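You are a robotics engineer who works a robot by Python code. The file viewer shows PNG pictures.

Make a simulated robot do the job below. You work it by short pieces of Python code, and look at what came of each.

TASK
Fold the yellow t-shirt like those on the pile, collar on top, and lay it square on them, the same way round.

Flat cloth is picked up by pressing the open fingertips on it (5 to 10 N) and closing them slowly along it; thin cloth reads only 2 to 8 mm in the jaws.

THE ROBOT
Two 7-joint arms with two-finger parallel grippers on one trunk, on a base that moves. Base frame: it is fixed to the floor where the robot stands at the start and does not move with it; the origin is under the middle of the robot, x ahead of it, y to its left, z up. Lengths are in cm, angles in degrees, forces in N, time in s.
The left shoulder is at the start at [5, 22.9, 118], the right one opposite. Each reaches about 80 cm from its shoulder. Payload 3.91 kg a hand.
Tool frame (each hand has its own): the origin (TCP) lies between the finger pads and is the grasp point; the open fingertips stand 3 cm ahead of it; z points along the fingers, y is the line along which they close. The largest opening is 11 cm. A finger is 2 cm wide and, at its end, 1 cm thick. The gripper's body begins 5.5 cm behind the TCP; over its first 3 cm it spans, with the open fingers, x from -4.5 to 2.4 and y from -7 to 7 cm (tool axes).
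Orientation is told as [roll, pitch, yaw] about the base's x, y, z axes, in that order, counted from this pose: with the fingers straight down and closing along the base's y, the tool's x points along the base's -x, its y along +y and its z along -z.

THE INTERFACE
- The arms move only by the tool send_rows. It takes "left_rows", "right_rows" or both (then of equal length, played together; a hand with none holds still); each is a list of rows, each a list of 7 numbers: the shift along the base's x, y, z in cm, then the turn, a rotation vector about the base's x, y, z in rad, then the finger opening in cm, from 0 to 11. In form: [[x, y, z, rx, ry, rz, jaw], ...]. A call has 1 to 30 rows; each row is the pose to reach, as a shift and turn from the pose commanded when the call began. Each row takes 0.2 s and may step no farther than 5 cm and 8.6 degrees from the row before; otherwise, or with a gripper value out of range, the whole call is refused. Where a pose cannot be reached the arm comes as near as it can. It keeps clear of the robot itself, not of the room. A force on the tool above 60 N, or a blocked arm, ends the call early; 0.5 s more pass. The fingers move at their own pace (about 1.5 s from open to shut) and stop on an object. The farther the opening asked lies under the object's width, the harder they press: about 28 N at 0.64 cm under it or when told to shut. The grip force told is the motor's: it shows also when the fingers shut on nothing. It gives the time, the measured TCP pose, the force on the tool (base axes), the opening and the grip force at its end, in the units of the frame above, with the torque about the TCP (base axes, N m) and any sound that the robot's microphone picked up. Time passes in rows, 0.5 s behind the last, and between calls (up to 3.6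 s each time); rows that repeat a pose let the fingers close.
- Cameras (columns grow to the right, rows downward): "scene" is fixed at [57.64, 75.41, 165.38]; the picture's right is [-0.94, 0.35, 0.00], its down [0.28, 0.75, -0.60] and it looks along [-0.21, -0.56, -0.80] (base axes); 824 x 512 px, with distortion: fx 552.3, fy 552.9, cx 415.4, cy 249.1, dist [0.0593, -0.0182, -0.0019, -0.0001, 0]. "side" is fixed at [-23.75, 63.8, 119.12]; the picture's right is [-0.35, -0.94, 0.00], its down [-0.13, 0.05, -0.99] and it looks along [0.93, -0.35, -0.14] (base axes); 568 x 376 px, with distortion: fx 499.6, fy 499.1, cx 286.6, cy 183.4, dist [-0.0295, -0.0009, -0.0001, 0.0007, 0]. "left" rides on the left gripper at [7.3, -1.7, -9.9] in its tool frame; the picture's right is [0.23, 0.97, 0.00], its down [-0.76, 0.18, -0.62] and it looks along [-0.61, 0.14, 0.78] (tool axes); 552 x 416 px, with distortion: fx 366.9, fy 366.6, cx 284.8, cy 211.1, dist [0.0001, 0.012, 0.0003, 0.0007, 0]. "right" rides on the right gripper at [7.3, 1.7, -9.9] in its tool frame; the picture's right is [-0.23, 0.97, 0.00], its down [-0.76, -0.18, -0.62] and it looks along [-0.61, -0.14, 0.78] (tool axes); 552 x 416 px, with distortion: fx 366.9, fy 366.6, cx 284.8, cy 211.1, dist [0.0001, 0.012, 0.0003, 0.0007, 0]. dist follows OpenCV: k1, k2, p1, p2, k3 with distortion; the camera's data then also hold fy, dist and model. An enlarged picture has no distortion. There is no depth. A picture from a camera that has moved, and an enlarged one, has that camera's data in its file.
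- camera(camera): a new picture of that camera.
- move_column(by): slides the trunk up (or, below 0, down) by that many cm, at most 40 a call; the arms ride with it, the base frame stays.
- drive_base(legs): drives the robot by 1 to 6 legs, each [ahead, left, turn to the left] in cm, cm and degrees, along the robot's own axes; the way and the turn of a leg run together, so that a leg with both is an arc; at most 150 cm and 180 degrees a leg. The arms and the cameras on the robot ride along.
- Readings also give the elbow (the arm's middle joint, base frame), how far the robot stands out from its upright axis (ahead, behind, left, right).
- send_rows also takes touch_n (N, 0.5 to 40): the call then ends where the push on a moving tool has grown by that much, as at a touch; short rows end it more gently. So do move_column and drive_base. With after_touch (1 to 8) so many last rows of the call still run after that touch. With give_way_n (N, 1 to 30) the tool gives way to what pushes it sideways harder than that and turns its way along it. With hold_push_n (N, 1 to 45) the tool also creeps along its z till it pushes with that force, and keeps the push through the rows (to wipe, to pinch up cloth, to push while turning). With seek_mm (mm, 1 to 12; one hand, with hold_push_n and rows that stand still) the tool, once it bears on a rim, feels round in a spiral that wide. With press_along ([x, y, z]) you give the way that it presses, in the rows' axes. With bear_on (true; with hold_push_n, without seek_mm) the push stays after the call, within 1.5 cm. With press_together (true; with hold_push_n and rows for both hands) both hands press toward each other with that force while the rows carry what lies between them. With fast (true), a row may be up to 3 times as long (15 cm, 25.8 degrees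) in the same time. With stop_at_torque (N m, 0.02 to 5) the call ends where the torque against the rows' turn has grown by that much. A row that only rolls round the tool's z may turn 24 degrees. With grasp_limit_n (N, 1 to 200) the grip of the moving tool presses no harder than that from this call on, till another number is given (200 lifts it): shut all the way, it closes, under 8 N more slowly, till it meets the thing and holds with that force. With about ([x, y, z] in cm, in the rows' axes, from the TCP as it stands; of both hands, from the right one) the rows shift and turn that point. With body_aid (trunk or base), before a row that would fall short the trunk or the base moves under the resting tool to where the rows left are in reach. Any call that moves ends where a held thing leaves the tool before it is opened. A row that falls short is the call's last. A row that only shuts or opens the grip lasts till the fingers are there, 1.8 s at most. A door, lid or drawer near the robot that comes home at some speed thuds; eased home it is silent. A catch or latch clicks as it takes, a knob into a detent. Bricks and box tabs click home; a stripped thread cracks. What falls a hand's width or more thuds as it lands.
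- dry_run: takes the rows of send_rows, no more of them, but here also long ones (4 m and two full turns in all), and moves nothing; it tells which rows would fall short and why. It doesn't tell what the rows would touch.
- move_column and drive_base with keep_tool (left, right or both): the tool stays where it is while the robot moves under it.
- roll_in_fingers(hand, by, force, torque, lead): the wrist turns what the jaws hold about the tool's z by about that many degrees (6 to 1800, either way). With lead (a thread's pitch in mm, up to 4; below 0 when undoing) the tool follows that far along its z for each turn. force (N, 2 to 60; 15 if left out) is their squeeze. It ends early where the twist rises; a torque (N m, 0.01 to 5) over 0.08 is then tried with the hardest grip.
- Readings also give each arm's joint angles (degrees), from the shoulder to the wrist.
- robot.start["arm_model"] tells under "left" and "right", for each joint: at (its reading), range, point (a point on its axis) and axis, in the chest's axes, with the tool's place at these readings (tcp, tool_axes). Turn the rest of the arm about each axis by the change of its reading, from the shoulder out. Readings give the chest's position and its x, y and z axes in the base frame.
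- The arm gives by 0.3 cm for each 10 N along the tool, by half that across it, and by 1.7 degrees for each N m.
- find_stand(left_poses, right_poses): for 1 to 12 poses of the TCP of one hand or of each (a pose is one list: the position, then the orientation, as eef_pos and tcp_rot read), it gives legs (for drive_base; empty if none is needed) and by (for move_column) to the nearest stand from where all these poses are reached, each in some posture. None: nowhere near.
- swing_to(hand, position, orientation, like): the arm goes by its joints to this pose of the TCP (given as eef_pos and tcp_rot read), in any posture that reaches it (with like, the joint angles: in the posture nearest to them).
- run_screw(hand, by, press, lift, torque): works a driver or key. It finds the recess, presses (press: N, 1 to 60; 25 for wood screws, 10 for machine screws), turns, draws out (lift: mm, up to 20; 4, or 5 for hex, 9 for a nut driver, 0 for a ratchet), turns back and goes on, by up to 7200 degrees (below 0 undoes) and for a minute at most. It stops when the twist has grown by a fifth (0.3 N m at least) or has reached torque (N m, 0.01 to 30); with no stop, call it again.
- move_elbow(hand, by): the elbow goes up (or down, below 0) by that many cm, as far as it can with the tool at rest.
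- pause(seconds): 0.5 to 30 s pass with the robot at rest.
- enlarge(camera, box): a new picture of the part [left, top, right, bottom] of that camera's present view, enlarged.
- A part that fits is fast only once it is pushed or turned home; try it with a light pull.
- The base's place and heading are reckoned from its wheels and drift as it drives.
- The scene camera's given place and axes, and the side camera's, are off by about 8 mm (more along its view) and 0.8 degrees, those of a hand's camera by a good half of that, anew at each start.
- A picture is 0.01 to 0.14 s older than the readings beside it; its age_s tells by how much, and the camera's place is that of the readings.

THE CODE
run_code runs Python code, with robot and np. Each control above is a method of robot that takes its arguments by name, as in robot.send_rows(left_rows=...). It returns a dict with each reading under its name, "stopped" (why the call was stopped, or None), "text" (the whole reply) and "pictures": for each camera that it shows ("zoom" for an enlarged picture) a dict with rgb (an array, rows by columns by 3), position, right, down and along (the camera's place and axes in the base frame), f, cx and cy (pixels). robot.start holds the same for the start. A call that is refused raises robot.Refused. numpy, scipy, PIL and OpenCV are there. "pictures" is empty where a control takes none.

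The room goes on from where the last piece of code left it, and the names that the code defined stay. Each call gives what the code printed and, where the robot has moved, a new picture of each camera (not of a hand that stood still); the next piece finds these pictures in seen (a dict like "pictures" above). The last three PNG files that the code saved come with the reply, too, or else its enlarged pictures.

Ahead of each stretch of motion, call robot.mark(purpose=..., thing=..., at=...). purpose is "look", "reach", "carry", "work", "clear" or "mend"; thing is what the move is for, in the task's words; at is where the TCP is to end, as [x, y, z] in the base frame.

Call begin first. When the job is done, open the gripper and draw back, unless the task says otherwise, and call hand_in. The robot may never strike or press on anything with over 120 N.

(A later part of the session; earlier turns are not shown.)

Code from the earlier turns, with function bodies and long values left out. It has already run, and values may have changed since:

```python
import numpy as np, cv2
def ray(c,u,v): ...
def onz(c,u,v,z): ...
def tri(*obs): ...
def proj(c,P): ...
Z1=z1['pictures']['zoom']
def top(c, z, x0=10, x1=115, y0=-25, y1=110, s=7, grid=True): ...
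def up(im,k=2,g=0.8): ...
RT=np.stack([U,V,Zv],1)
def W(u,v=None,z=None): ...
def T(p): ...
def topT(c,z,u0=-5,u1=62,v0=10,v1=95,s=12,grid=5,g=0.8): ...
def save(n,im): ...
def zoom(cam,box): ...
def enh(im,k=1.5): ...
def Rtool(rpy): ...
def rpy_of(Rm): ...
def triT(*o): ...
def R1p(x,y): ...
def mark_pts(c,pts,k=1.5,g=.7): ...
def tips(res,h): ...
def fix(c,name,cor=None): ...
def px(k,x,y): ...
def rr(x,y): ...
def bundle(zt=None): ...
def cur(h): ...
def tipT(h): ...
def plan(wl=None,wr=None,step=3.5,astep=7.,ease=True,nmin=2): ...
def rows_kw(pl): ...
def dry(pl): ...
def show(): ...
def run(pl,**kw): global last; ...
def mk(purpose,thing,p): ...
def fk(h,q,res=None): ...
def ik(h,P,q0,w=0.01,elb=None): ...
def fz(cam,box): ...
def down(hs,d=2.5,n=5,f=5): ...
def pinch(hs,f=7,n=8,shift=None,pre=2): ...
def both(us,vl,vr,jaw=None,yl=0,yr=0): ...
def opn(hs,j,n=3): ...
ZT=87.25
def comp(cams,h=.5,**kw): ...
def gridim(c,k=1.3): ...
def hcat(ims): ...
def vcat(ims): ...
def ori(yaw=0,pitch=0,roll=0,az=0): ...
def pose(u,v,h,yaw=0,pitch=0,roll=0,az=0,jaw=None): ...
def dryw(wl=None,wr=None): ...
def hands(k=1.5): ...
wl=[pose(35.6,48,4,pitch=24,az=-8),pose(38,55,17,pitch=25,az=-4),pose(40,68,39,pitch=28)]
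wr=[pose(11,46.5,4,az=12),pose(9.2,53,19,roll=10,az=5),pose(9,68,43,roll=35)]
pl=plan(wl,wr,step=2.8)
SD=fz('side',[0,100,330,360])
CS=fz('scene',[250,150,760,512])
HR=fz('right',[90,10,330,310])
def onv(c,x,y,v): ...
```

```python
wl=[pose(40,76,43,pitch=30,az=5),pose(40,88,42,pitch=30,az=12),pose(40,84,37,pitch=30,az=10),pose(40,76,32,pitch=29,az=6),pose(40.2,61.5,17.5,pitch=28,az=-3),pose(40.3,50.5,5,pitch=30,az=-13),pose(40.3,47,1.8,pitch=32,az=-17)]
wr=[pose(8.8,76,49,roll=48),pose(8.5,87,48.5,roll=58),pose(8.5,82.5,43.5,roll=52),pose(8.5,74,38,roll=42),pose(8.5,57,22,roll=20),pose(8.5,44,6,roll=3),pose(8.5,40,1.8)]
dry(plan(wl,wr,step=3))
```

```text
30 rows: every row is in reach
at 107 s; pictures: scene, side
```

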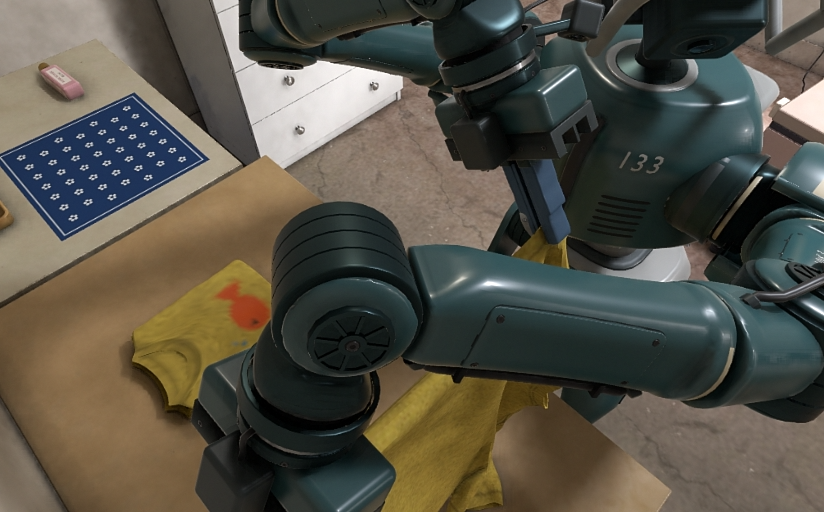

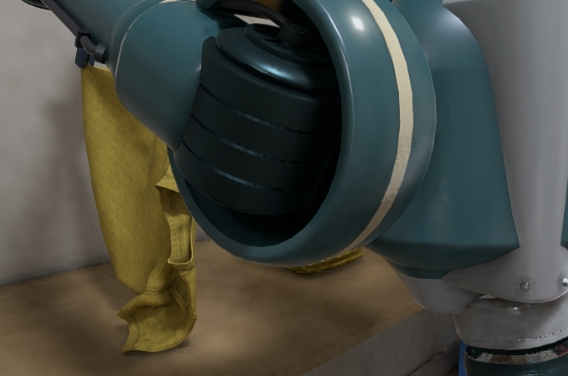

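```python
mk('work','yellow t-shirt: lay it flat, face down',wl[-1])
run(plan(wl[:2],wr[:2],step=2.5));show()
save('a',up(fz('side',[0,100,330,376])['rgb'],1.6));save('b',up(fz('right',[0,0,552,320])['rgb'],1.6))
```

```text
["left joints allow a turn about the tool's z of: [20.0, -320.0]", "right joints allow a turn about the tool's z of: [320.0, -80.0]"]
left tip [39.84 88.15 41.96] open 0.21 F [ 0.6 -0.2 -0.3] grip 27.7 q [122.7, 27.1, -91.7, 49.0, -93.0, 93.9, -148.2] elbow [  5.  95. 133.]
right tip [ 8.5  86.91 48.35] open 0.25 F [ 0.3  0.1 -0.8] grip 28.2 q [117.3, -5.5, -64.2, 74.6, -69.1, 58.9, -88.1] elbow [  8.  42. 133.]
stopped None t 109.5 chest [-24.3  59.9 118.2]
at 110 s; pictures: scene, right, left, side, a.png, b.png
```

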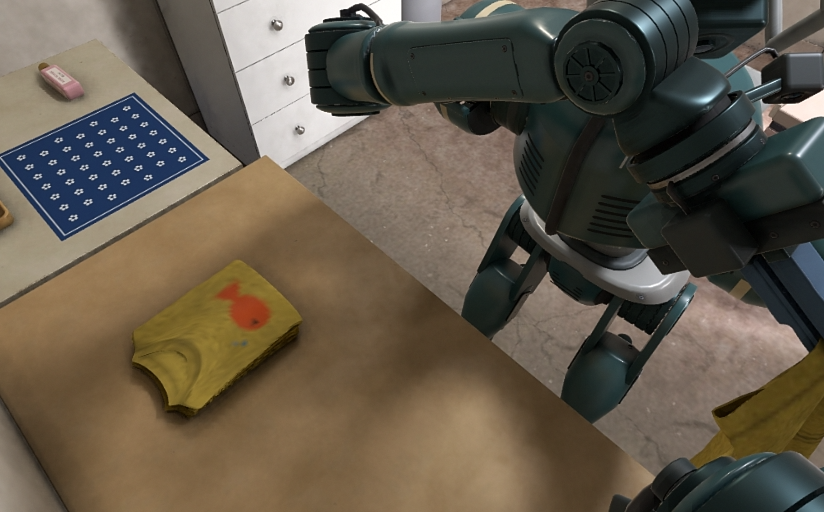

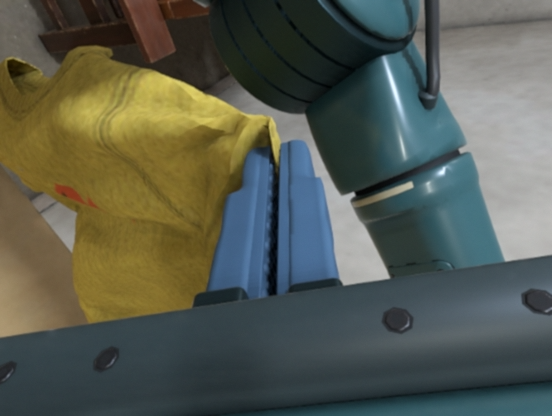

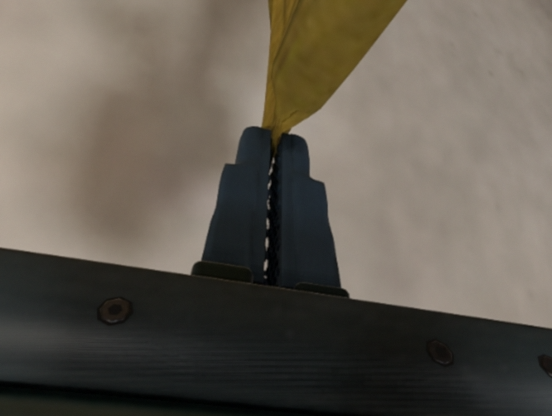

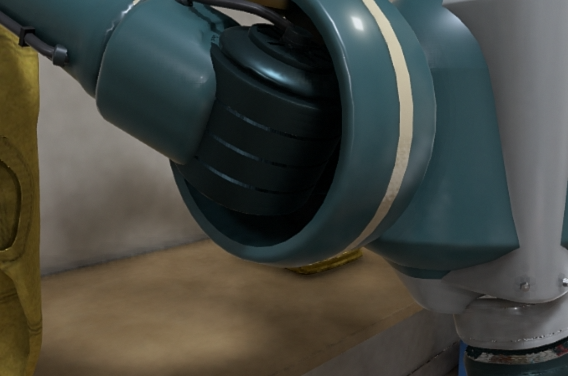

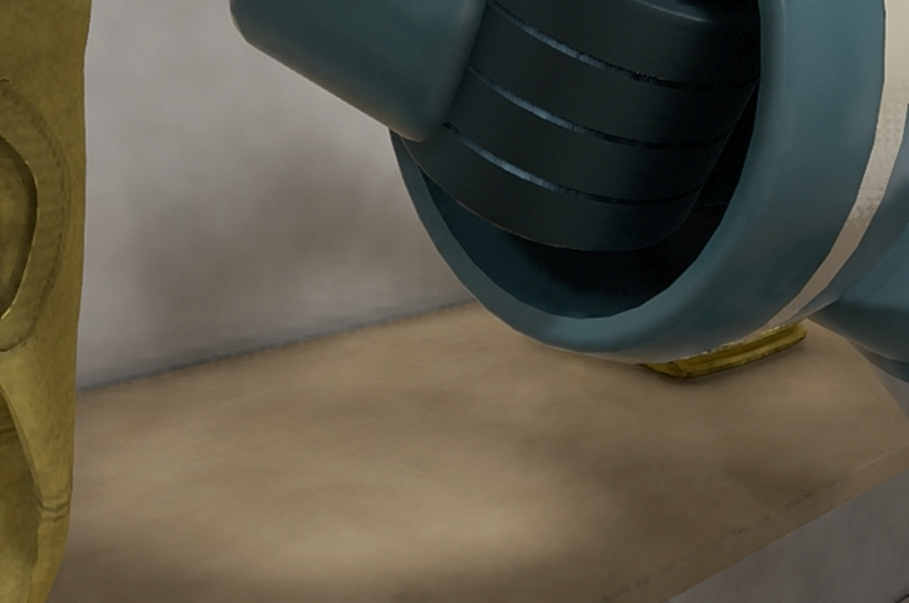

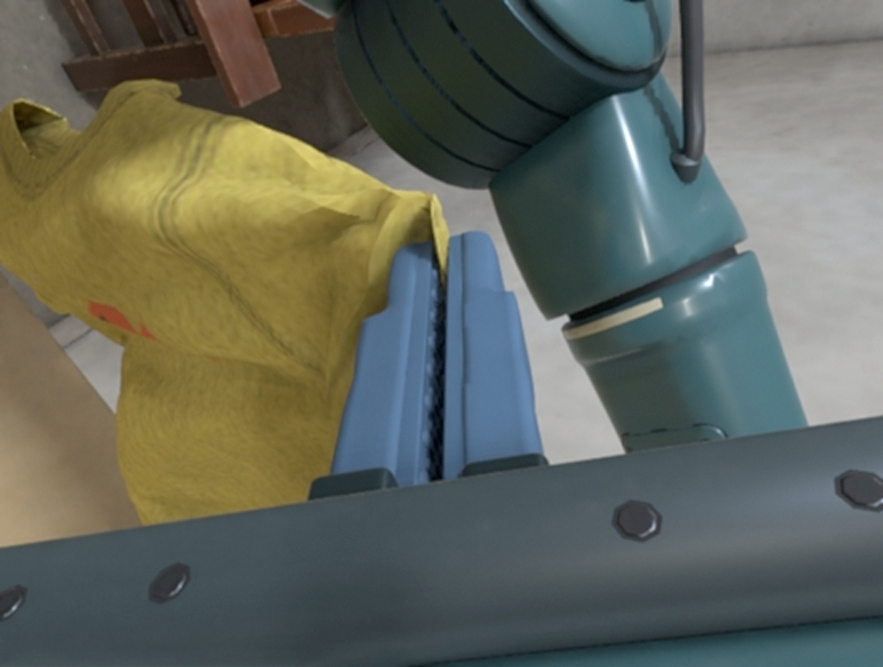

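```python
run(plan(wl[2:4],wr[2:4],step=2.2));show()
save('a',up(fz('side',[0,130,330,376])['rgb'],2))
```

```text
["left joints allow a turn about the tool's z of: [40.0, -300.0]", "right joints allow a turn about the tool's z of: [320.0, -90.0]"]
left tip [39.8  76.04 32.02] open 0.21 F [0.3 0.5 0. ] grip 27.4 q [114.1, 23.6, -92.3, 66.2, -94.8, 86.5, -131.8] elbow [  7.  93. 130.]
right tip [ 8.52 73.99 38.26] open 0.25 F [ 0.6 -0.2  0.9] grip 28.2 q [111.8, 13.9, -68.8, 98.8, -65.8, 68.8, -86.0] elbow [  9.  32. 130.]
stopped None t 114.5 chest [-24.3  59.9 118.2]
at 114 s; pictures: scene, right, left, side, a.png
```

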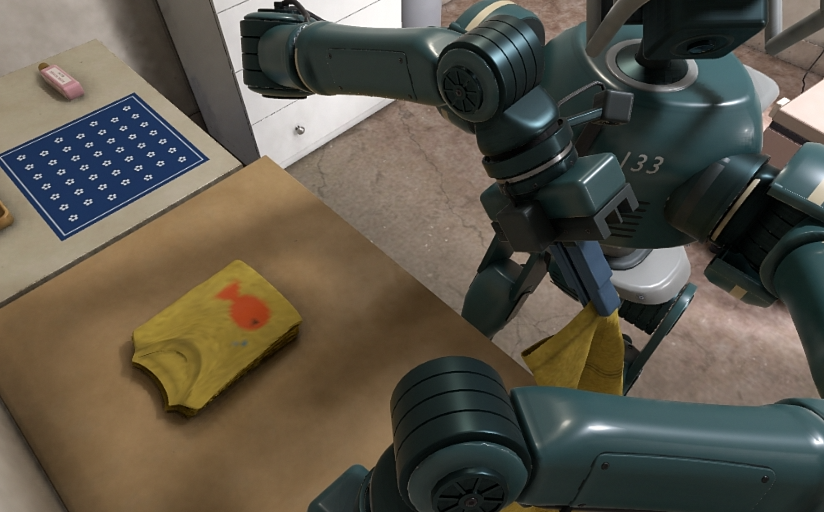

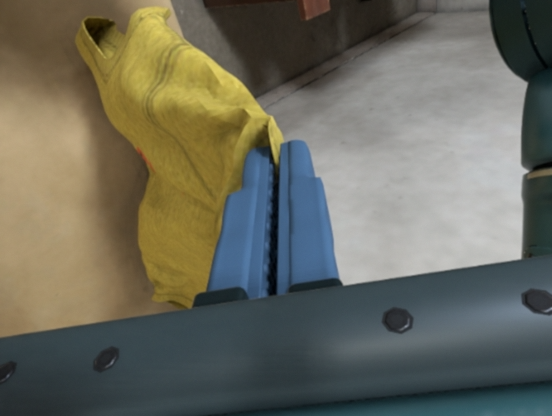

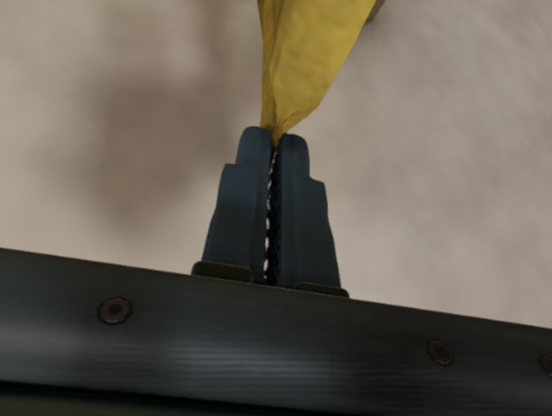

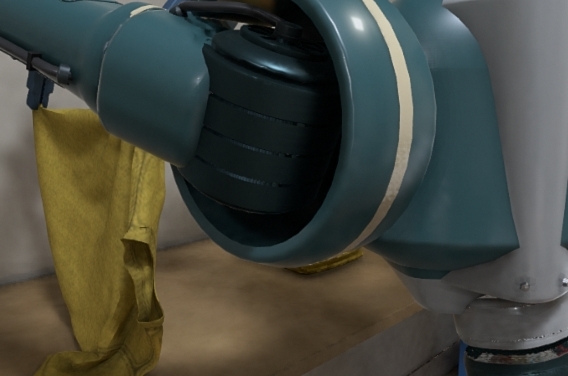

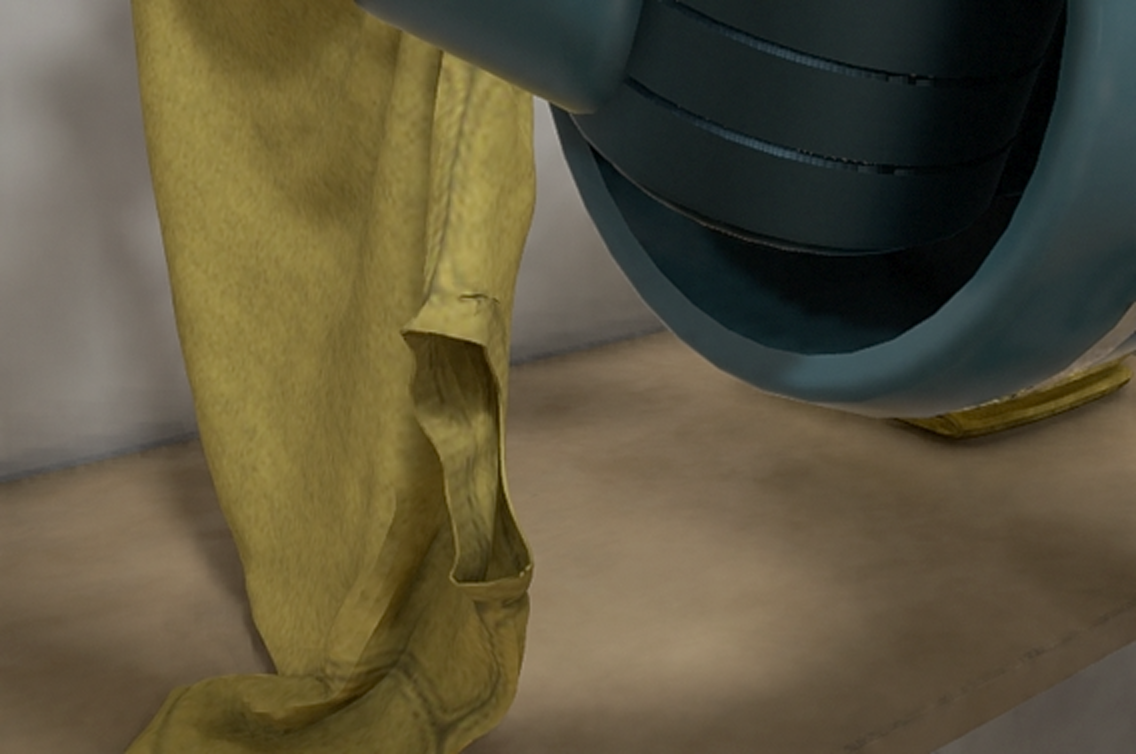

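```python
HR=fz('right',[100,130,260,320]);save('a',enh(HR['rgb'],2))
for x,y in [(153,300),(190,305),(138,250)]:
    print([T(onz(fix(seen['right'],'right'),x,y,ZT+h)).round(1) for h in (0,2,4)])
for x,y in [(246,580),(275,670),(200,450)]:
    print([onv(fix(seen['side'],'side'),*(np.array([x,y])/2*330/568*1.0+[0,130+(246-376*330/568)/2]),v) for v in (74,76,78)])
```

```text
[array([42.7, 68.9, 87.2]), array([41. , 68.8, 89.2]), array([39.2, 68.7, 91.2])]
[array([48.7, 73.3, 87.2]), array([46.8, 73. , 89.2]), array([44.8, 72.8, 91.2])]
[array([33.1, 71.2, 87.2]), array([31.8, 71. , 89.2]), array([30.5, 70.8, 91.2])]
[array([37.6, 74. , -1.2]), array([32.2, 76. ,  1. ]), array([26.8, 78. ,  3.2])]
[array([34.9, 74. , -4.8]), array([29.6, 76. , -2.4]), array([24.4, 78. ,  0.1])]
[array([42.3, 74. ,  4.1]), array([36.5, 76. ,  5.9]), array([30.8, 78. ,  7.8])]
at 116 s; pictures: a.png
```

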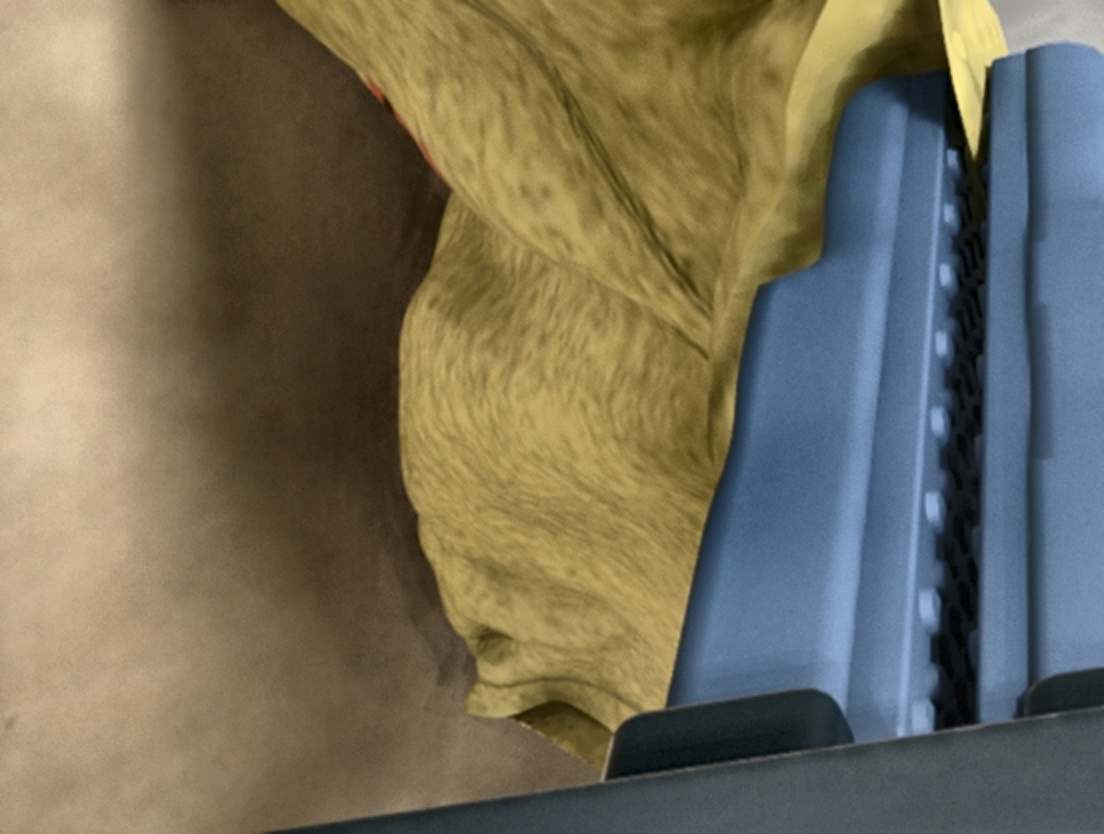

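```python
N_=[(9,80,45,50),(9,86,47,58),(9,84.5,42.5,55),(8.8,76,37,45),(8.5,63,26.5,28),(8.5,49,11.5,8),(8.5,40,1.8,0)]
F_=[(86,39,12),(98.5,38,22),(98,31,22),(86,28.5,12),(71,23.5,4),(55.5,10.3,-8),(47,1.8,-17)]
wl=[];wr=[]
for (u,v,h,ro),(v2,h2,az) in zip(N_,F_):
    du=np.sqrt(32.3**2-(v2-v)**2-(h2-h)**2);print(round(u+du,1),end=' ')
    wr.append(pose(u,v,h,roll=ro));wl.append(pose(u+du,v2,h2,pitch=30,az=az))
dry(plan(wl,wr,step=3))
# where is the chair?
print([T(onz(fix(seen['right'],'right'),315,18,z)).round(0) for z in (45,70,85)])
```

```text
40.2 37.4 36.0 38.3 39.6 40.1 40.0 32 rows: every row is in reach
[array([ 26., 155.,  45.]), array([ 19., 131.,  70.]), array([ 15., 116.,  85.])]
at 116 s; pictures: scene, side
```

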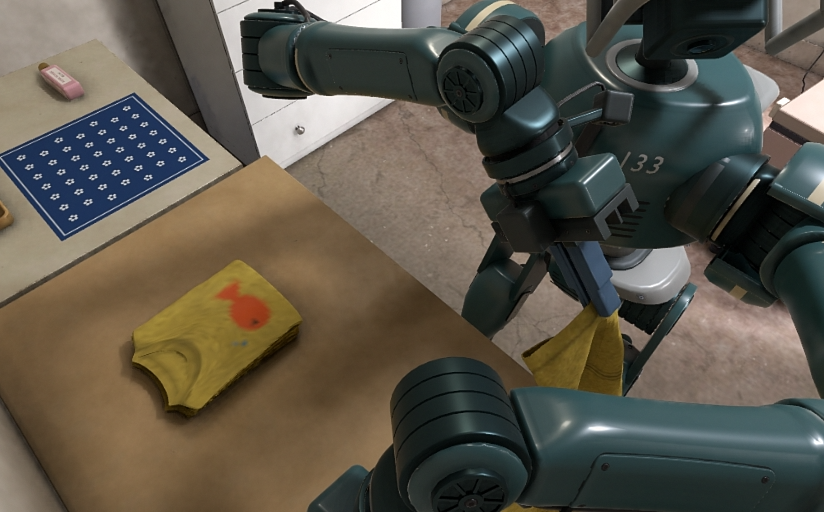

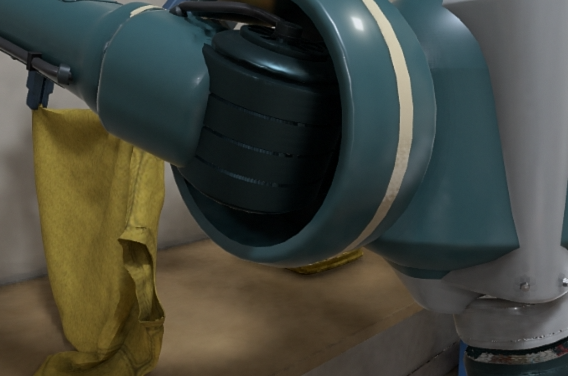

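```python
mk('mend','yellow t-shirt: draw its hem in over the table edge',wl[-1])
run(plan(wl[:4],wr[:4],step=2.8));show()
save('a',up(fz('right',[0,0,400,330])['rgb'],2))
```

```text
["left joints allow a turn about the tool's z of: [40.0, -300.0]", "right joints allow a turn about the tool's z of: [330.0, -90.0]"]
left tip [38.44 86.05 28.52] open 0.21 F [-0.1 -0.7  0.6] grip 26.9 q [112.4, 39.1, -94.6, 77.8, -97.8, 83.6, -129.7] elbow [  4. 101. 128.]
right tip [ 8.79 76.1  37.02] open 0.25 F [ 0.   0.1 -1. ] grip 28.0 q [110.5, 12.5, -70.9, 99.6, -69.1, 63.7, -84.8] elbow [  9.  32. 129.]
stopped None t 120.0 chest [-24.3  60.  118.1]
at 120 s; pictures: scene, right, left, side, a.png
```

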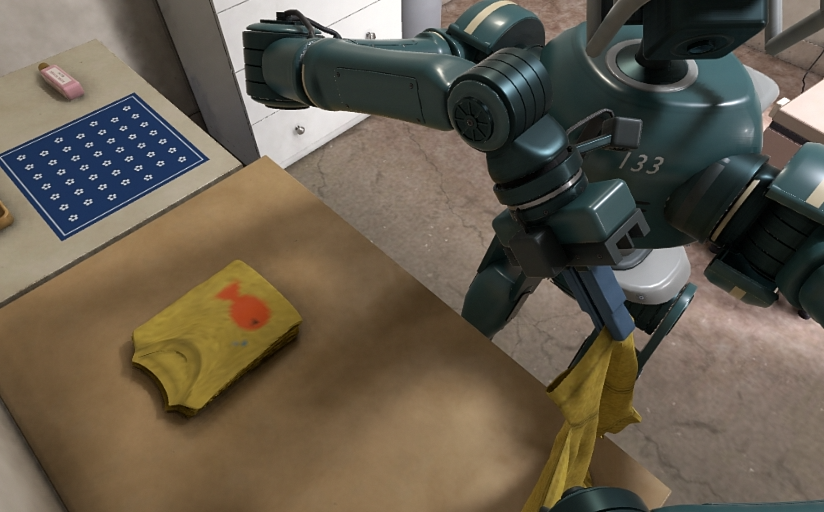

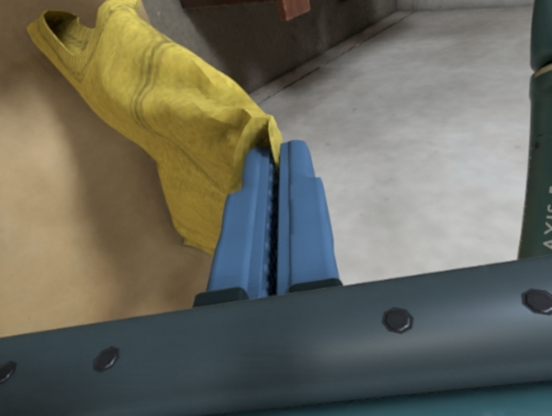

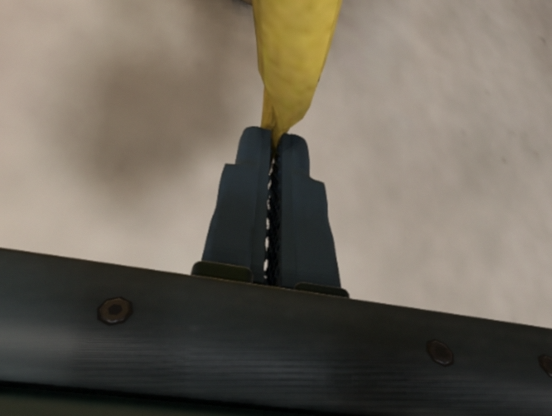

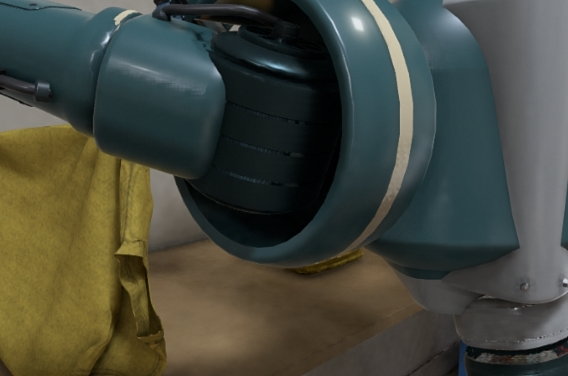

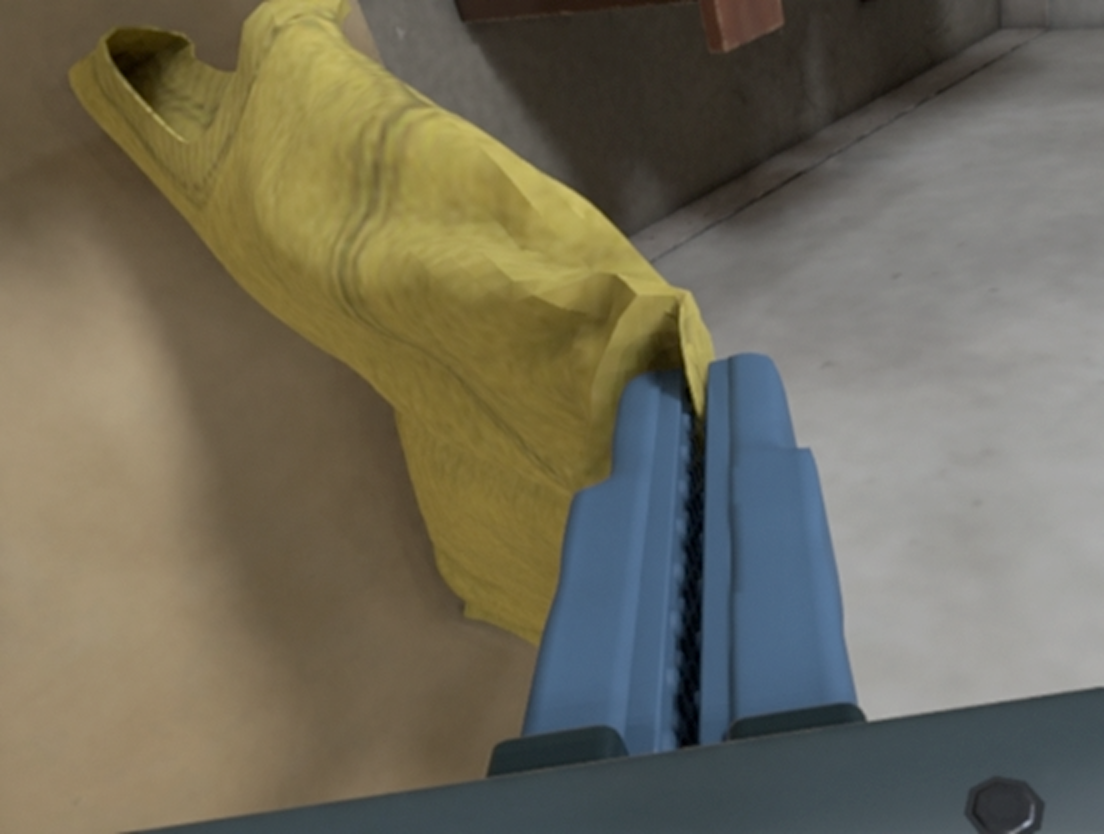

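```python
RC=fix(seen['right'],'right')
for x,y in [(185,245),(168,222),(157,163),(125,128),(27,30),(208,252)]:
    print([T(onz(RC,x,y,ZT+h)).round(1) for h in (0,3,6)])
save('a',enh(fz('right',[130,130,250,280])['rgb'],2));save('b',enh(fz('side',[0,110,220,376])['rgb'],2))
```

```text
[array([37.4, 80.8, 87.2]), array([35. , 80. , 90.2]), array([32.7, 79.2, 93.2])]
[array([32. , 80.3, 87.2]), array([30. , 79.5, 90.2]), array([28. , 78.7, 93.2])]
[array([23.1, 82.9, 87.2]), array([21.7, 82. , 90.2]), array([20.3, 81. , 93.2])]
[array([16.9, 81.3, 87.2]), array([15.9, 80.5, 90.2]), array([14.9, 79.7, 93.2])]
[array([ 4.2, 77.5, 87.2]), array([ 4. , 76.9, 90.2]), array([ 3.8, 76.3, 93.2])]
[array([41.5, 83.7, 87.2]), array([38.9, 82.7, 90.2]), array([36.3, 81.7, 93.2])]
at 122 s; pictures: a.png, b.png
```

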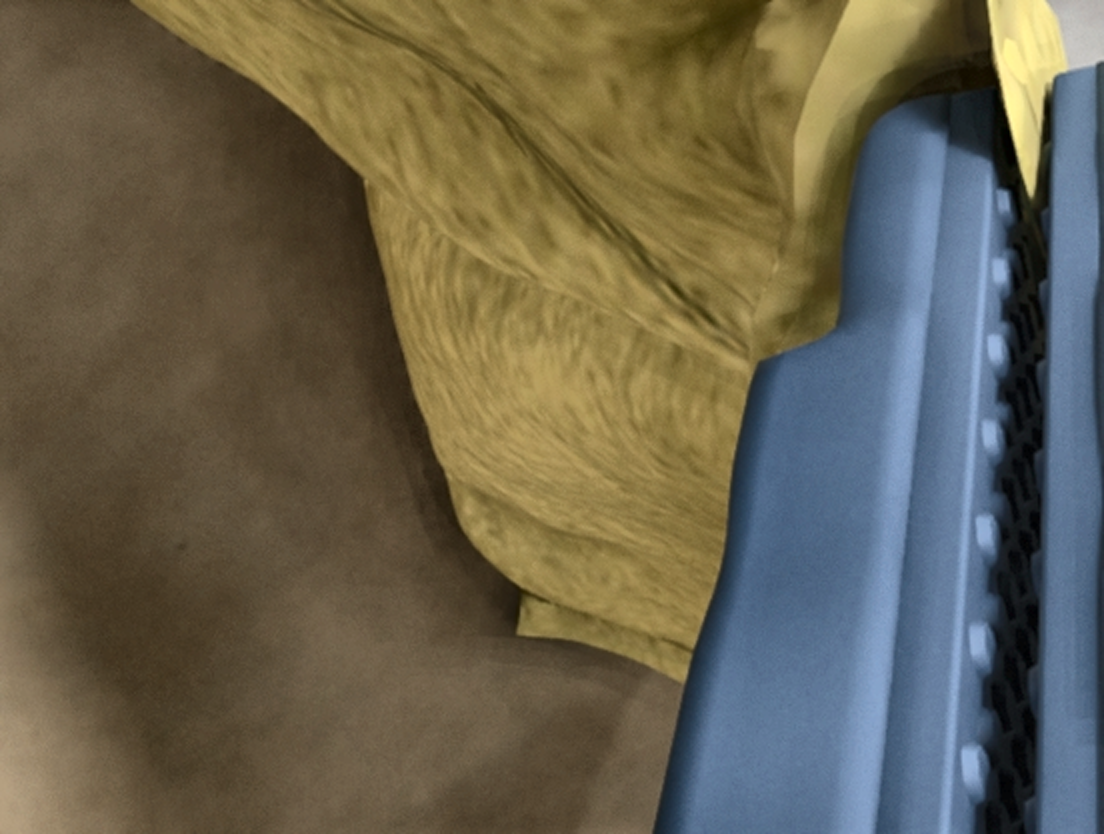

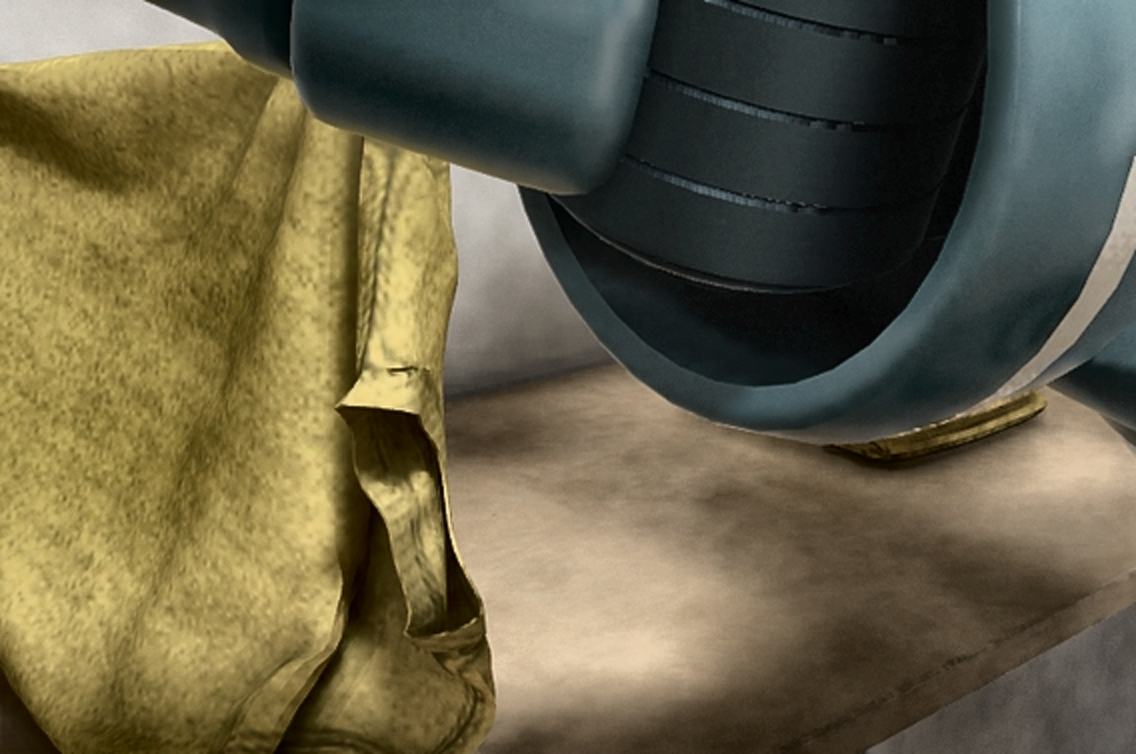

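```python
N_=[(9.3,85,46,57),(10,95,45,68),(10,96.5,36,68),(9.5,85,31.5,55),(8.7,67,24,32),(8.5,50,11,8),(8.5,40,1.8,0)]
F_=[(96,38,20),(106,37,28),(105.5,26,28),(91,23,16),(72.5,17.5,4),(56.3,8.5,-8),(47,1.8,-17)]
wl=[];wr=[]
for (u,v,h,ro),(v2,h2,az) in zip(N_,F_):
    du=np.sqrt(32.4**2-(v2-v)**2-(h2-h)**2);print(round(u+du,1),end=' ')
    wr.append(pose(u,v,h,roll=ro));wl.append(pose(u+du,v2,h2,pitch=30,az=az))
dry(plan(wl,wr,step=3))
```

```text
38.7 39.4 39.5 40.2 40.0 40.2 40.1 35 rows: every row is in reach
at 122 s; pictures: scene, side
```

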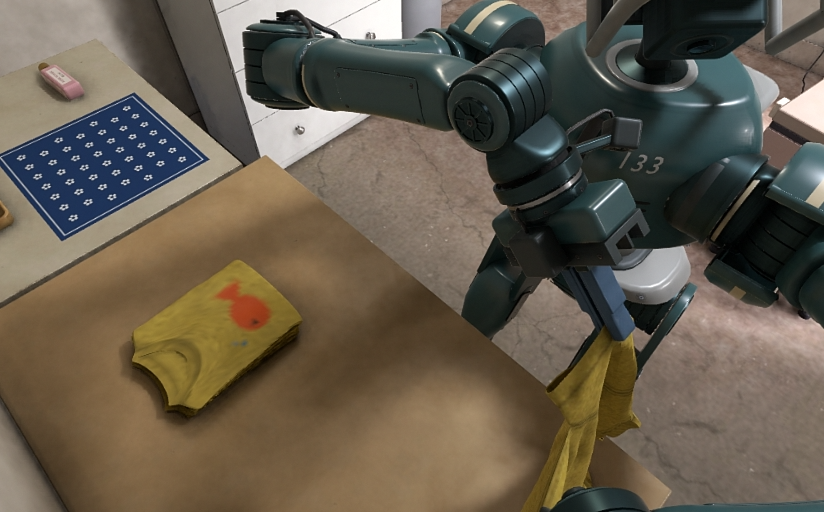

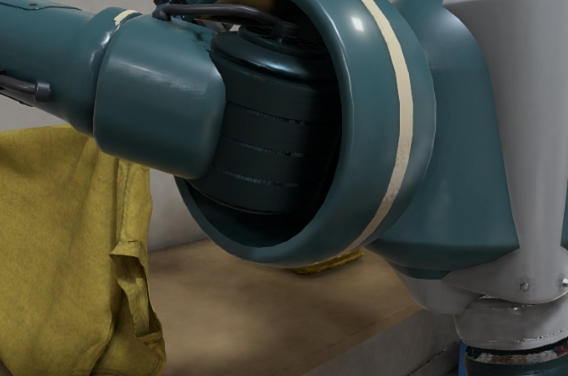

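```python
mk('mend','yellow t-shirt: draw it in over the table edge',wl[-1])
run(plan(wl[:4],wr[:4],step=2.8));show()
save('a',up(fz('right',[0,0,400,330])['rgb'],2))
```

```text
["left joints allow a turn about the tool's z of: [40.0, -300.0]", "right joints allow a turn about the tool's z of: [360.0, -90.0]"]
left tip [40.3  90.84 22.95] open 0.21 F [-0.3 -0.6 -0.1] grip 26.9 q [108.3, 42.5, -98.9, 76.1, -100.7, 77.2, -129.6] elbow [  4. 102. 125.]
right tip [ 9.47 84.73 31.32] open 0.25 F [ 1.1  0.  -0.5] grip 27.5 q [106.0, 3.6, -81.3, 96.7, -79.5, 42.9, -81.9] elbow [ 11.  37. 127.]
stopped None t 126.0 chest [-24.3  59.9 118. ]
at 126 s; pictures: scene, right, left, side, a.png
```

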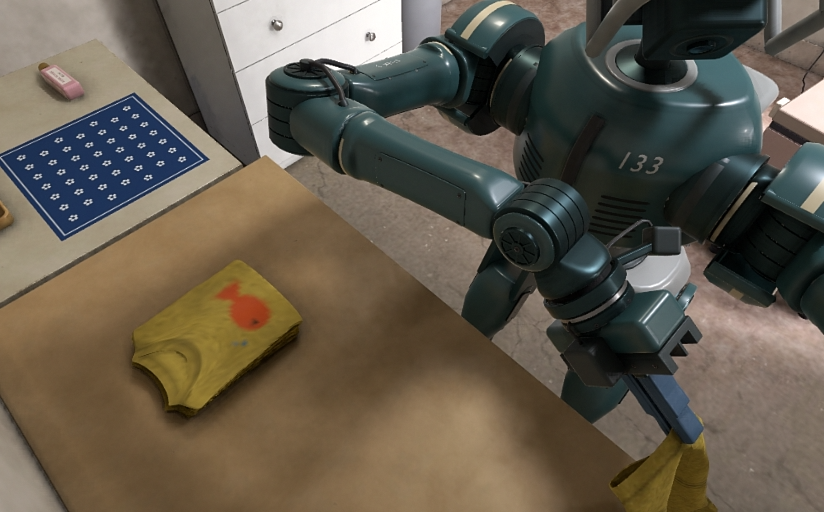

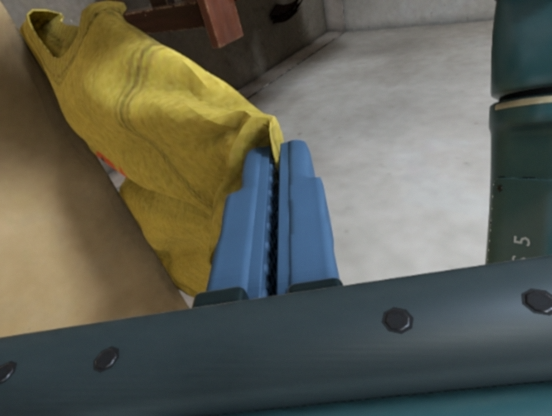

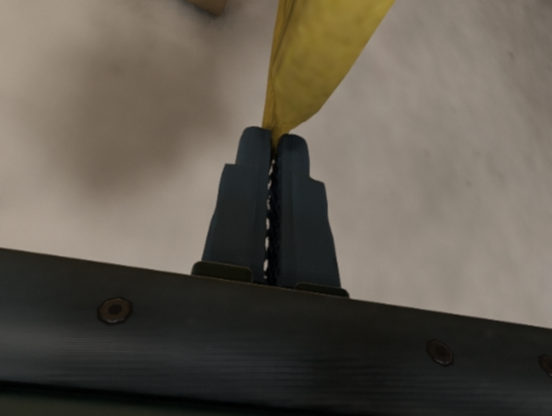

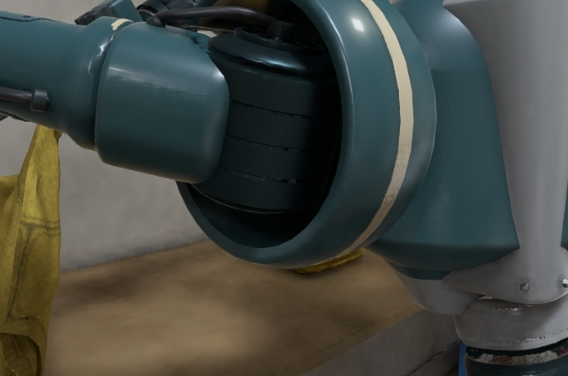

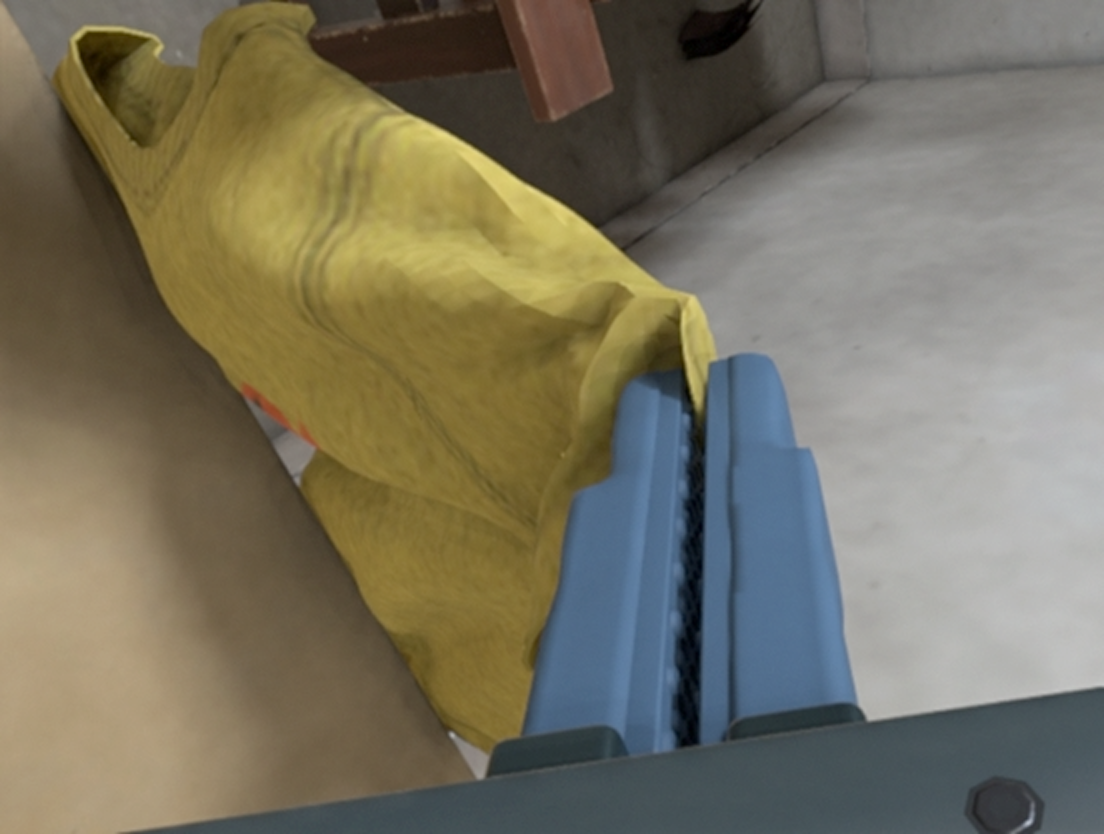

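```python
N_=[(9,77,23,44),(8.6,62,11.5,24),(8.5,48,4.5,7),(8.5,40,2,0)]
F_=[(83.5,16,11),(68.5,7.5,1),(55,3.2,-9),(47,2,-17)]
wl=[];wr=[]
for (u,v,h,ro),(v2,h2,az) in zip(N_,F_):
    du=np.sqrt(32.6**2-(v2-v)**2-(h2-h)**2)
    wr.append(pose(u,v,h,roll=ro));wl.append(pose(u+du,v2,h2,pitch=30,az=az))
pl=plan(wl,wr,step=2.5);dry(pl)
mk('work','yellow t-shirt: lay it flat, face down',wl[-1])
run(pl);show()
save('a',enh(fz('side',[0,230,340,376])['rgb'],2.4));save('b',topT(fz('scene',[200,260,680,512]),ZT+.6,-3,48,34,92,19))
```

```text
22 rows: every row is in reach
["left joints allow a turn about the tool's z of: [30.0, -320.0]", "right joints allow a turn about the tool's z of: [270.0, -70.0]"]
left tip [40.25 47.12  2.04] open 0.21 F [ 0.2 -0.3 -0.3] grip 27.3 q [81.8, -17.4, -99.5, 32.3, -106.9, 55.2, -139.8] elbow [  9.  72. 114.]
right tip [ 8.63 40.08  1.99] open 0.25 F [0.3 0.5 0. ] grip 28.5 q [103.9, 53.1, -121.2, 131.2, -96.9, 69.6, -102.9] elbow [  0.  14. 122.]
stopped None t 133.3 chest [-24.2  59.9 118.3]
at 133 s; pictures: scene, right, left, side, a.png, b.png
```

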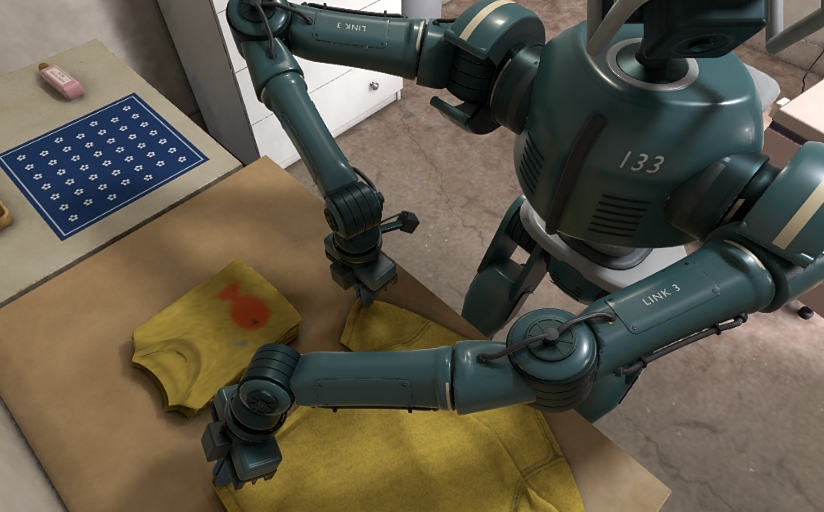

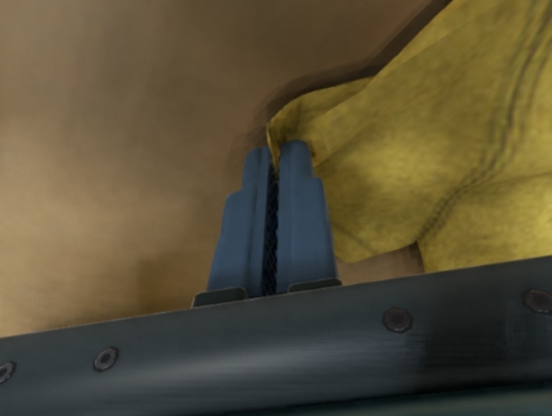

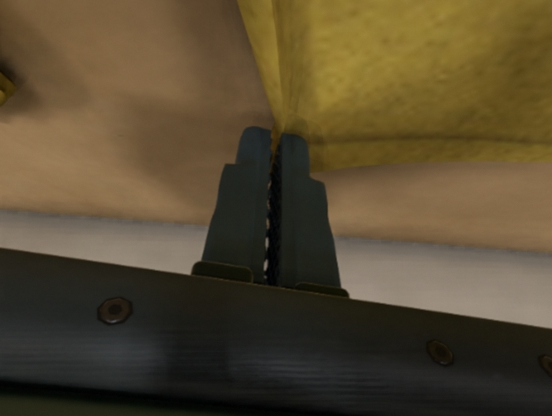

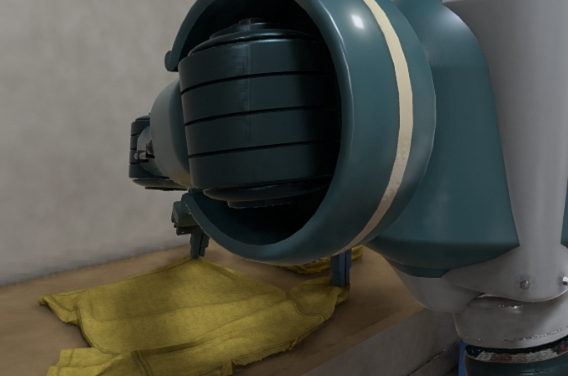

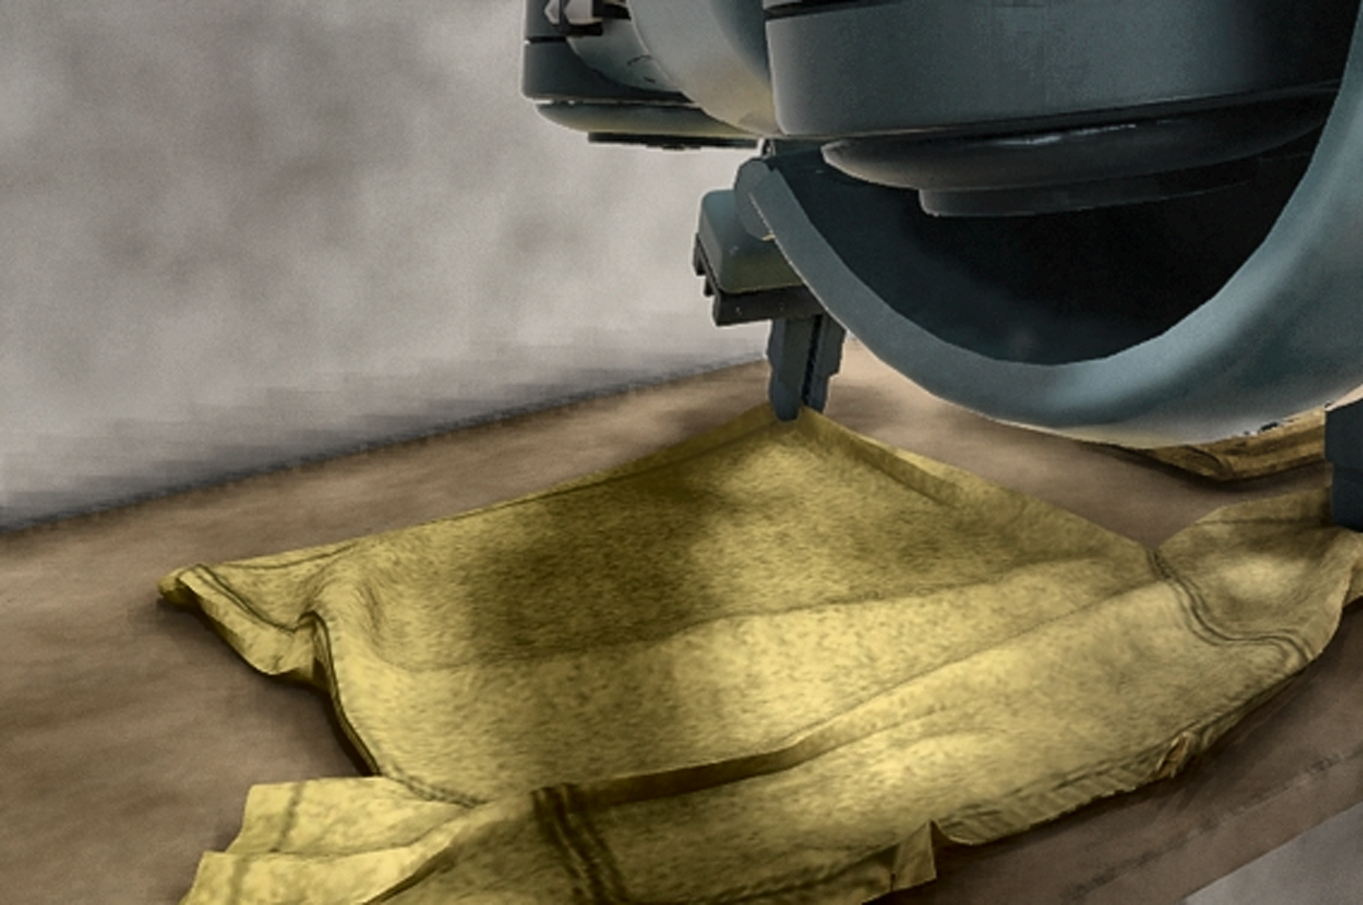

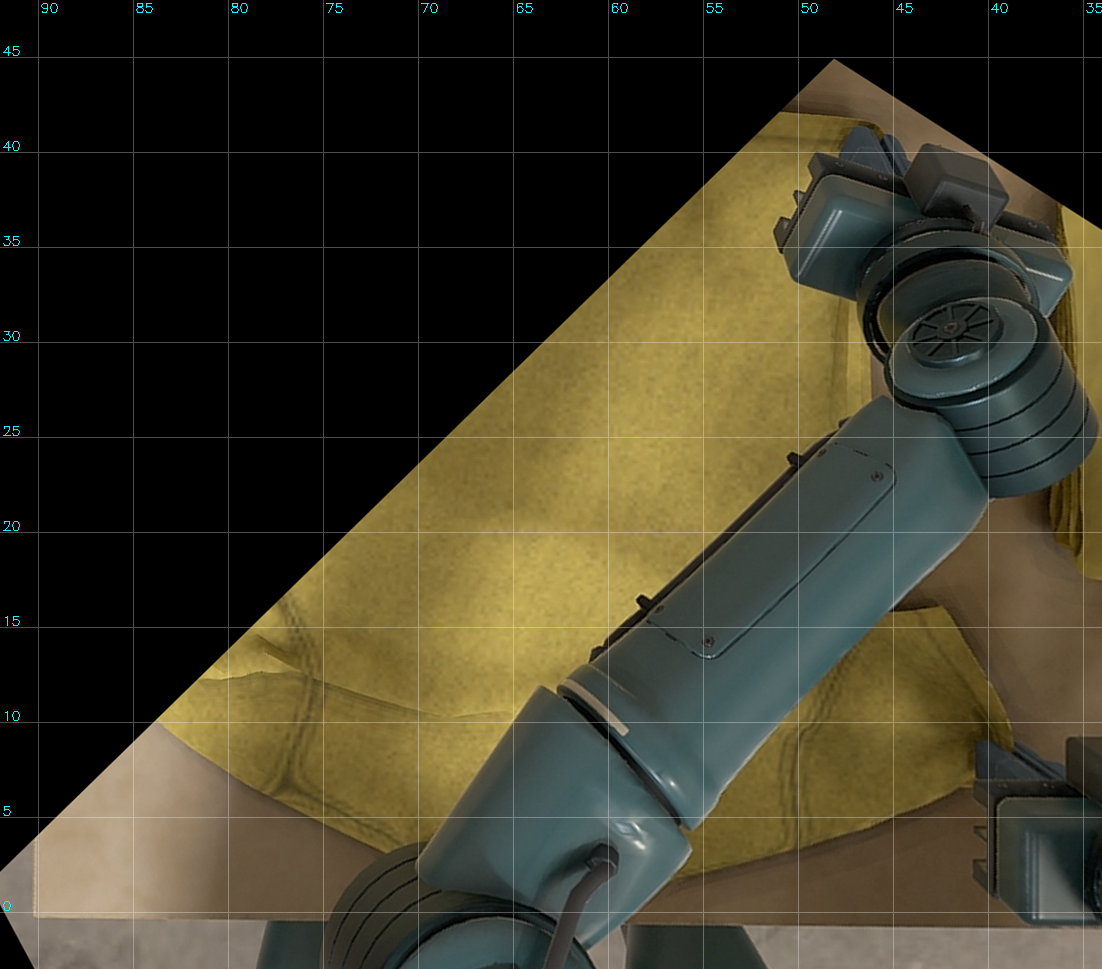

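```python
SD=fz('side',[0,230,360,376])
save('a',topT(SD,ZT+.5,-3,50,34,92,17))
PZ=fix(Z1,'scene')
save('b',hcat([topT(PZ,ZT+3.6,14,44,14,42,28,grid=1)]))
save('c',enh(fz('side',[150,290,360,376])['rgb'],2.4))
```

```text
at 133 s; pictures: a.png, b.png, c.png
```

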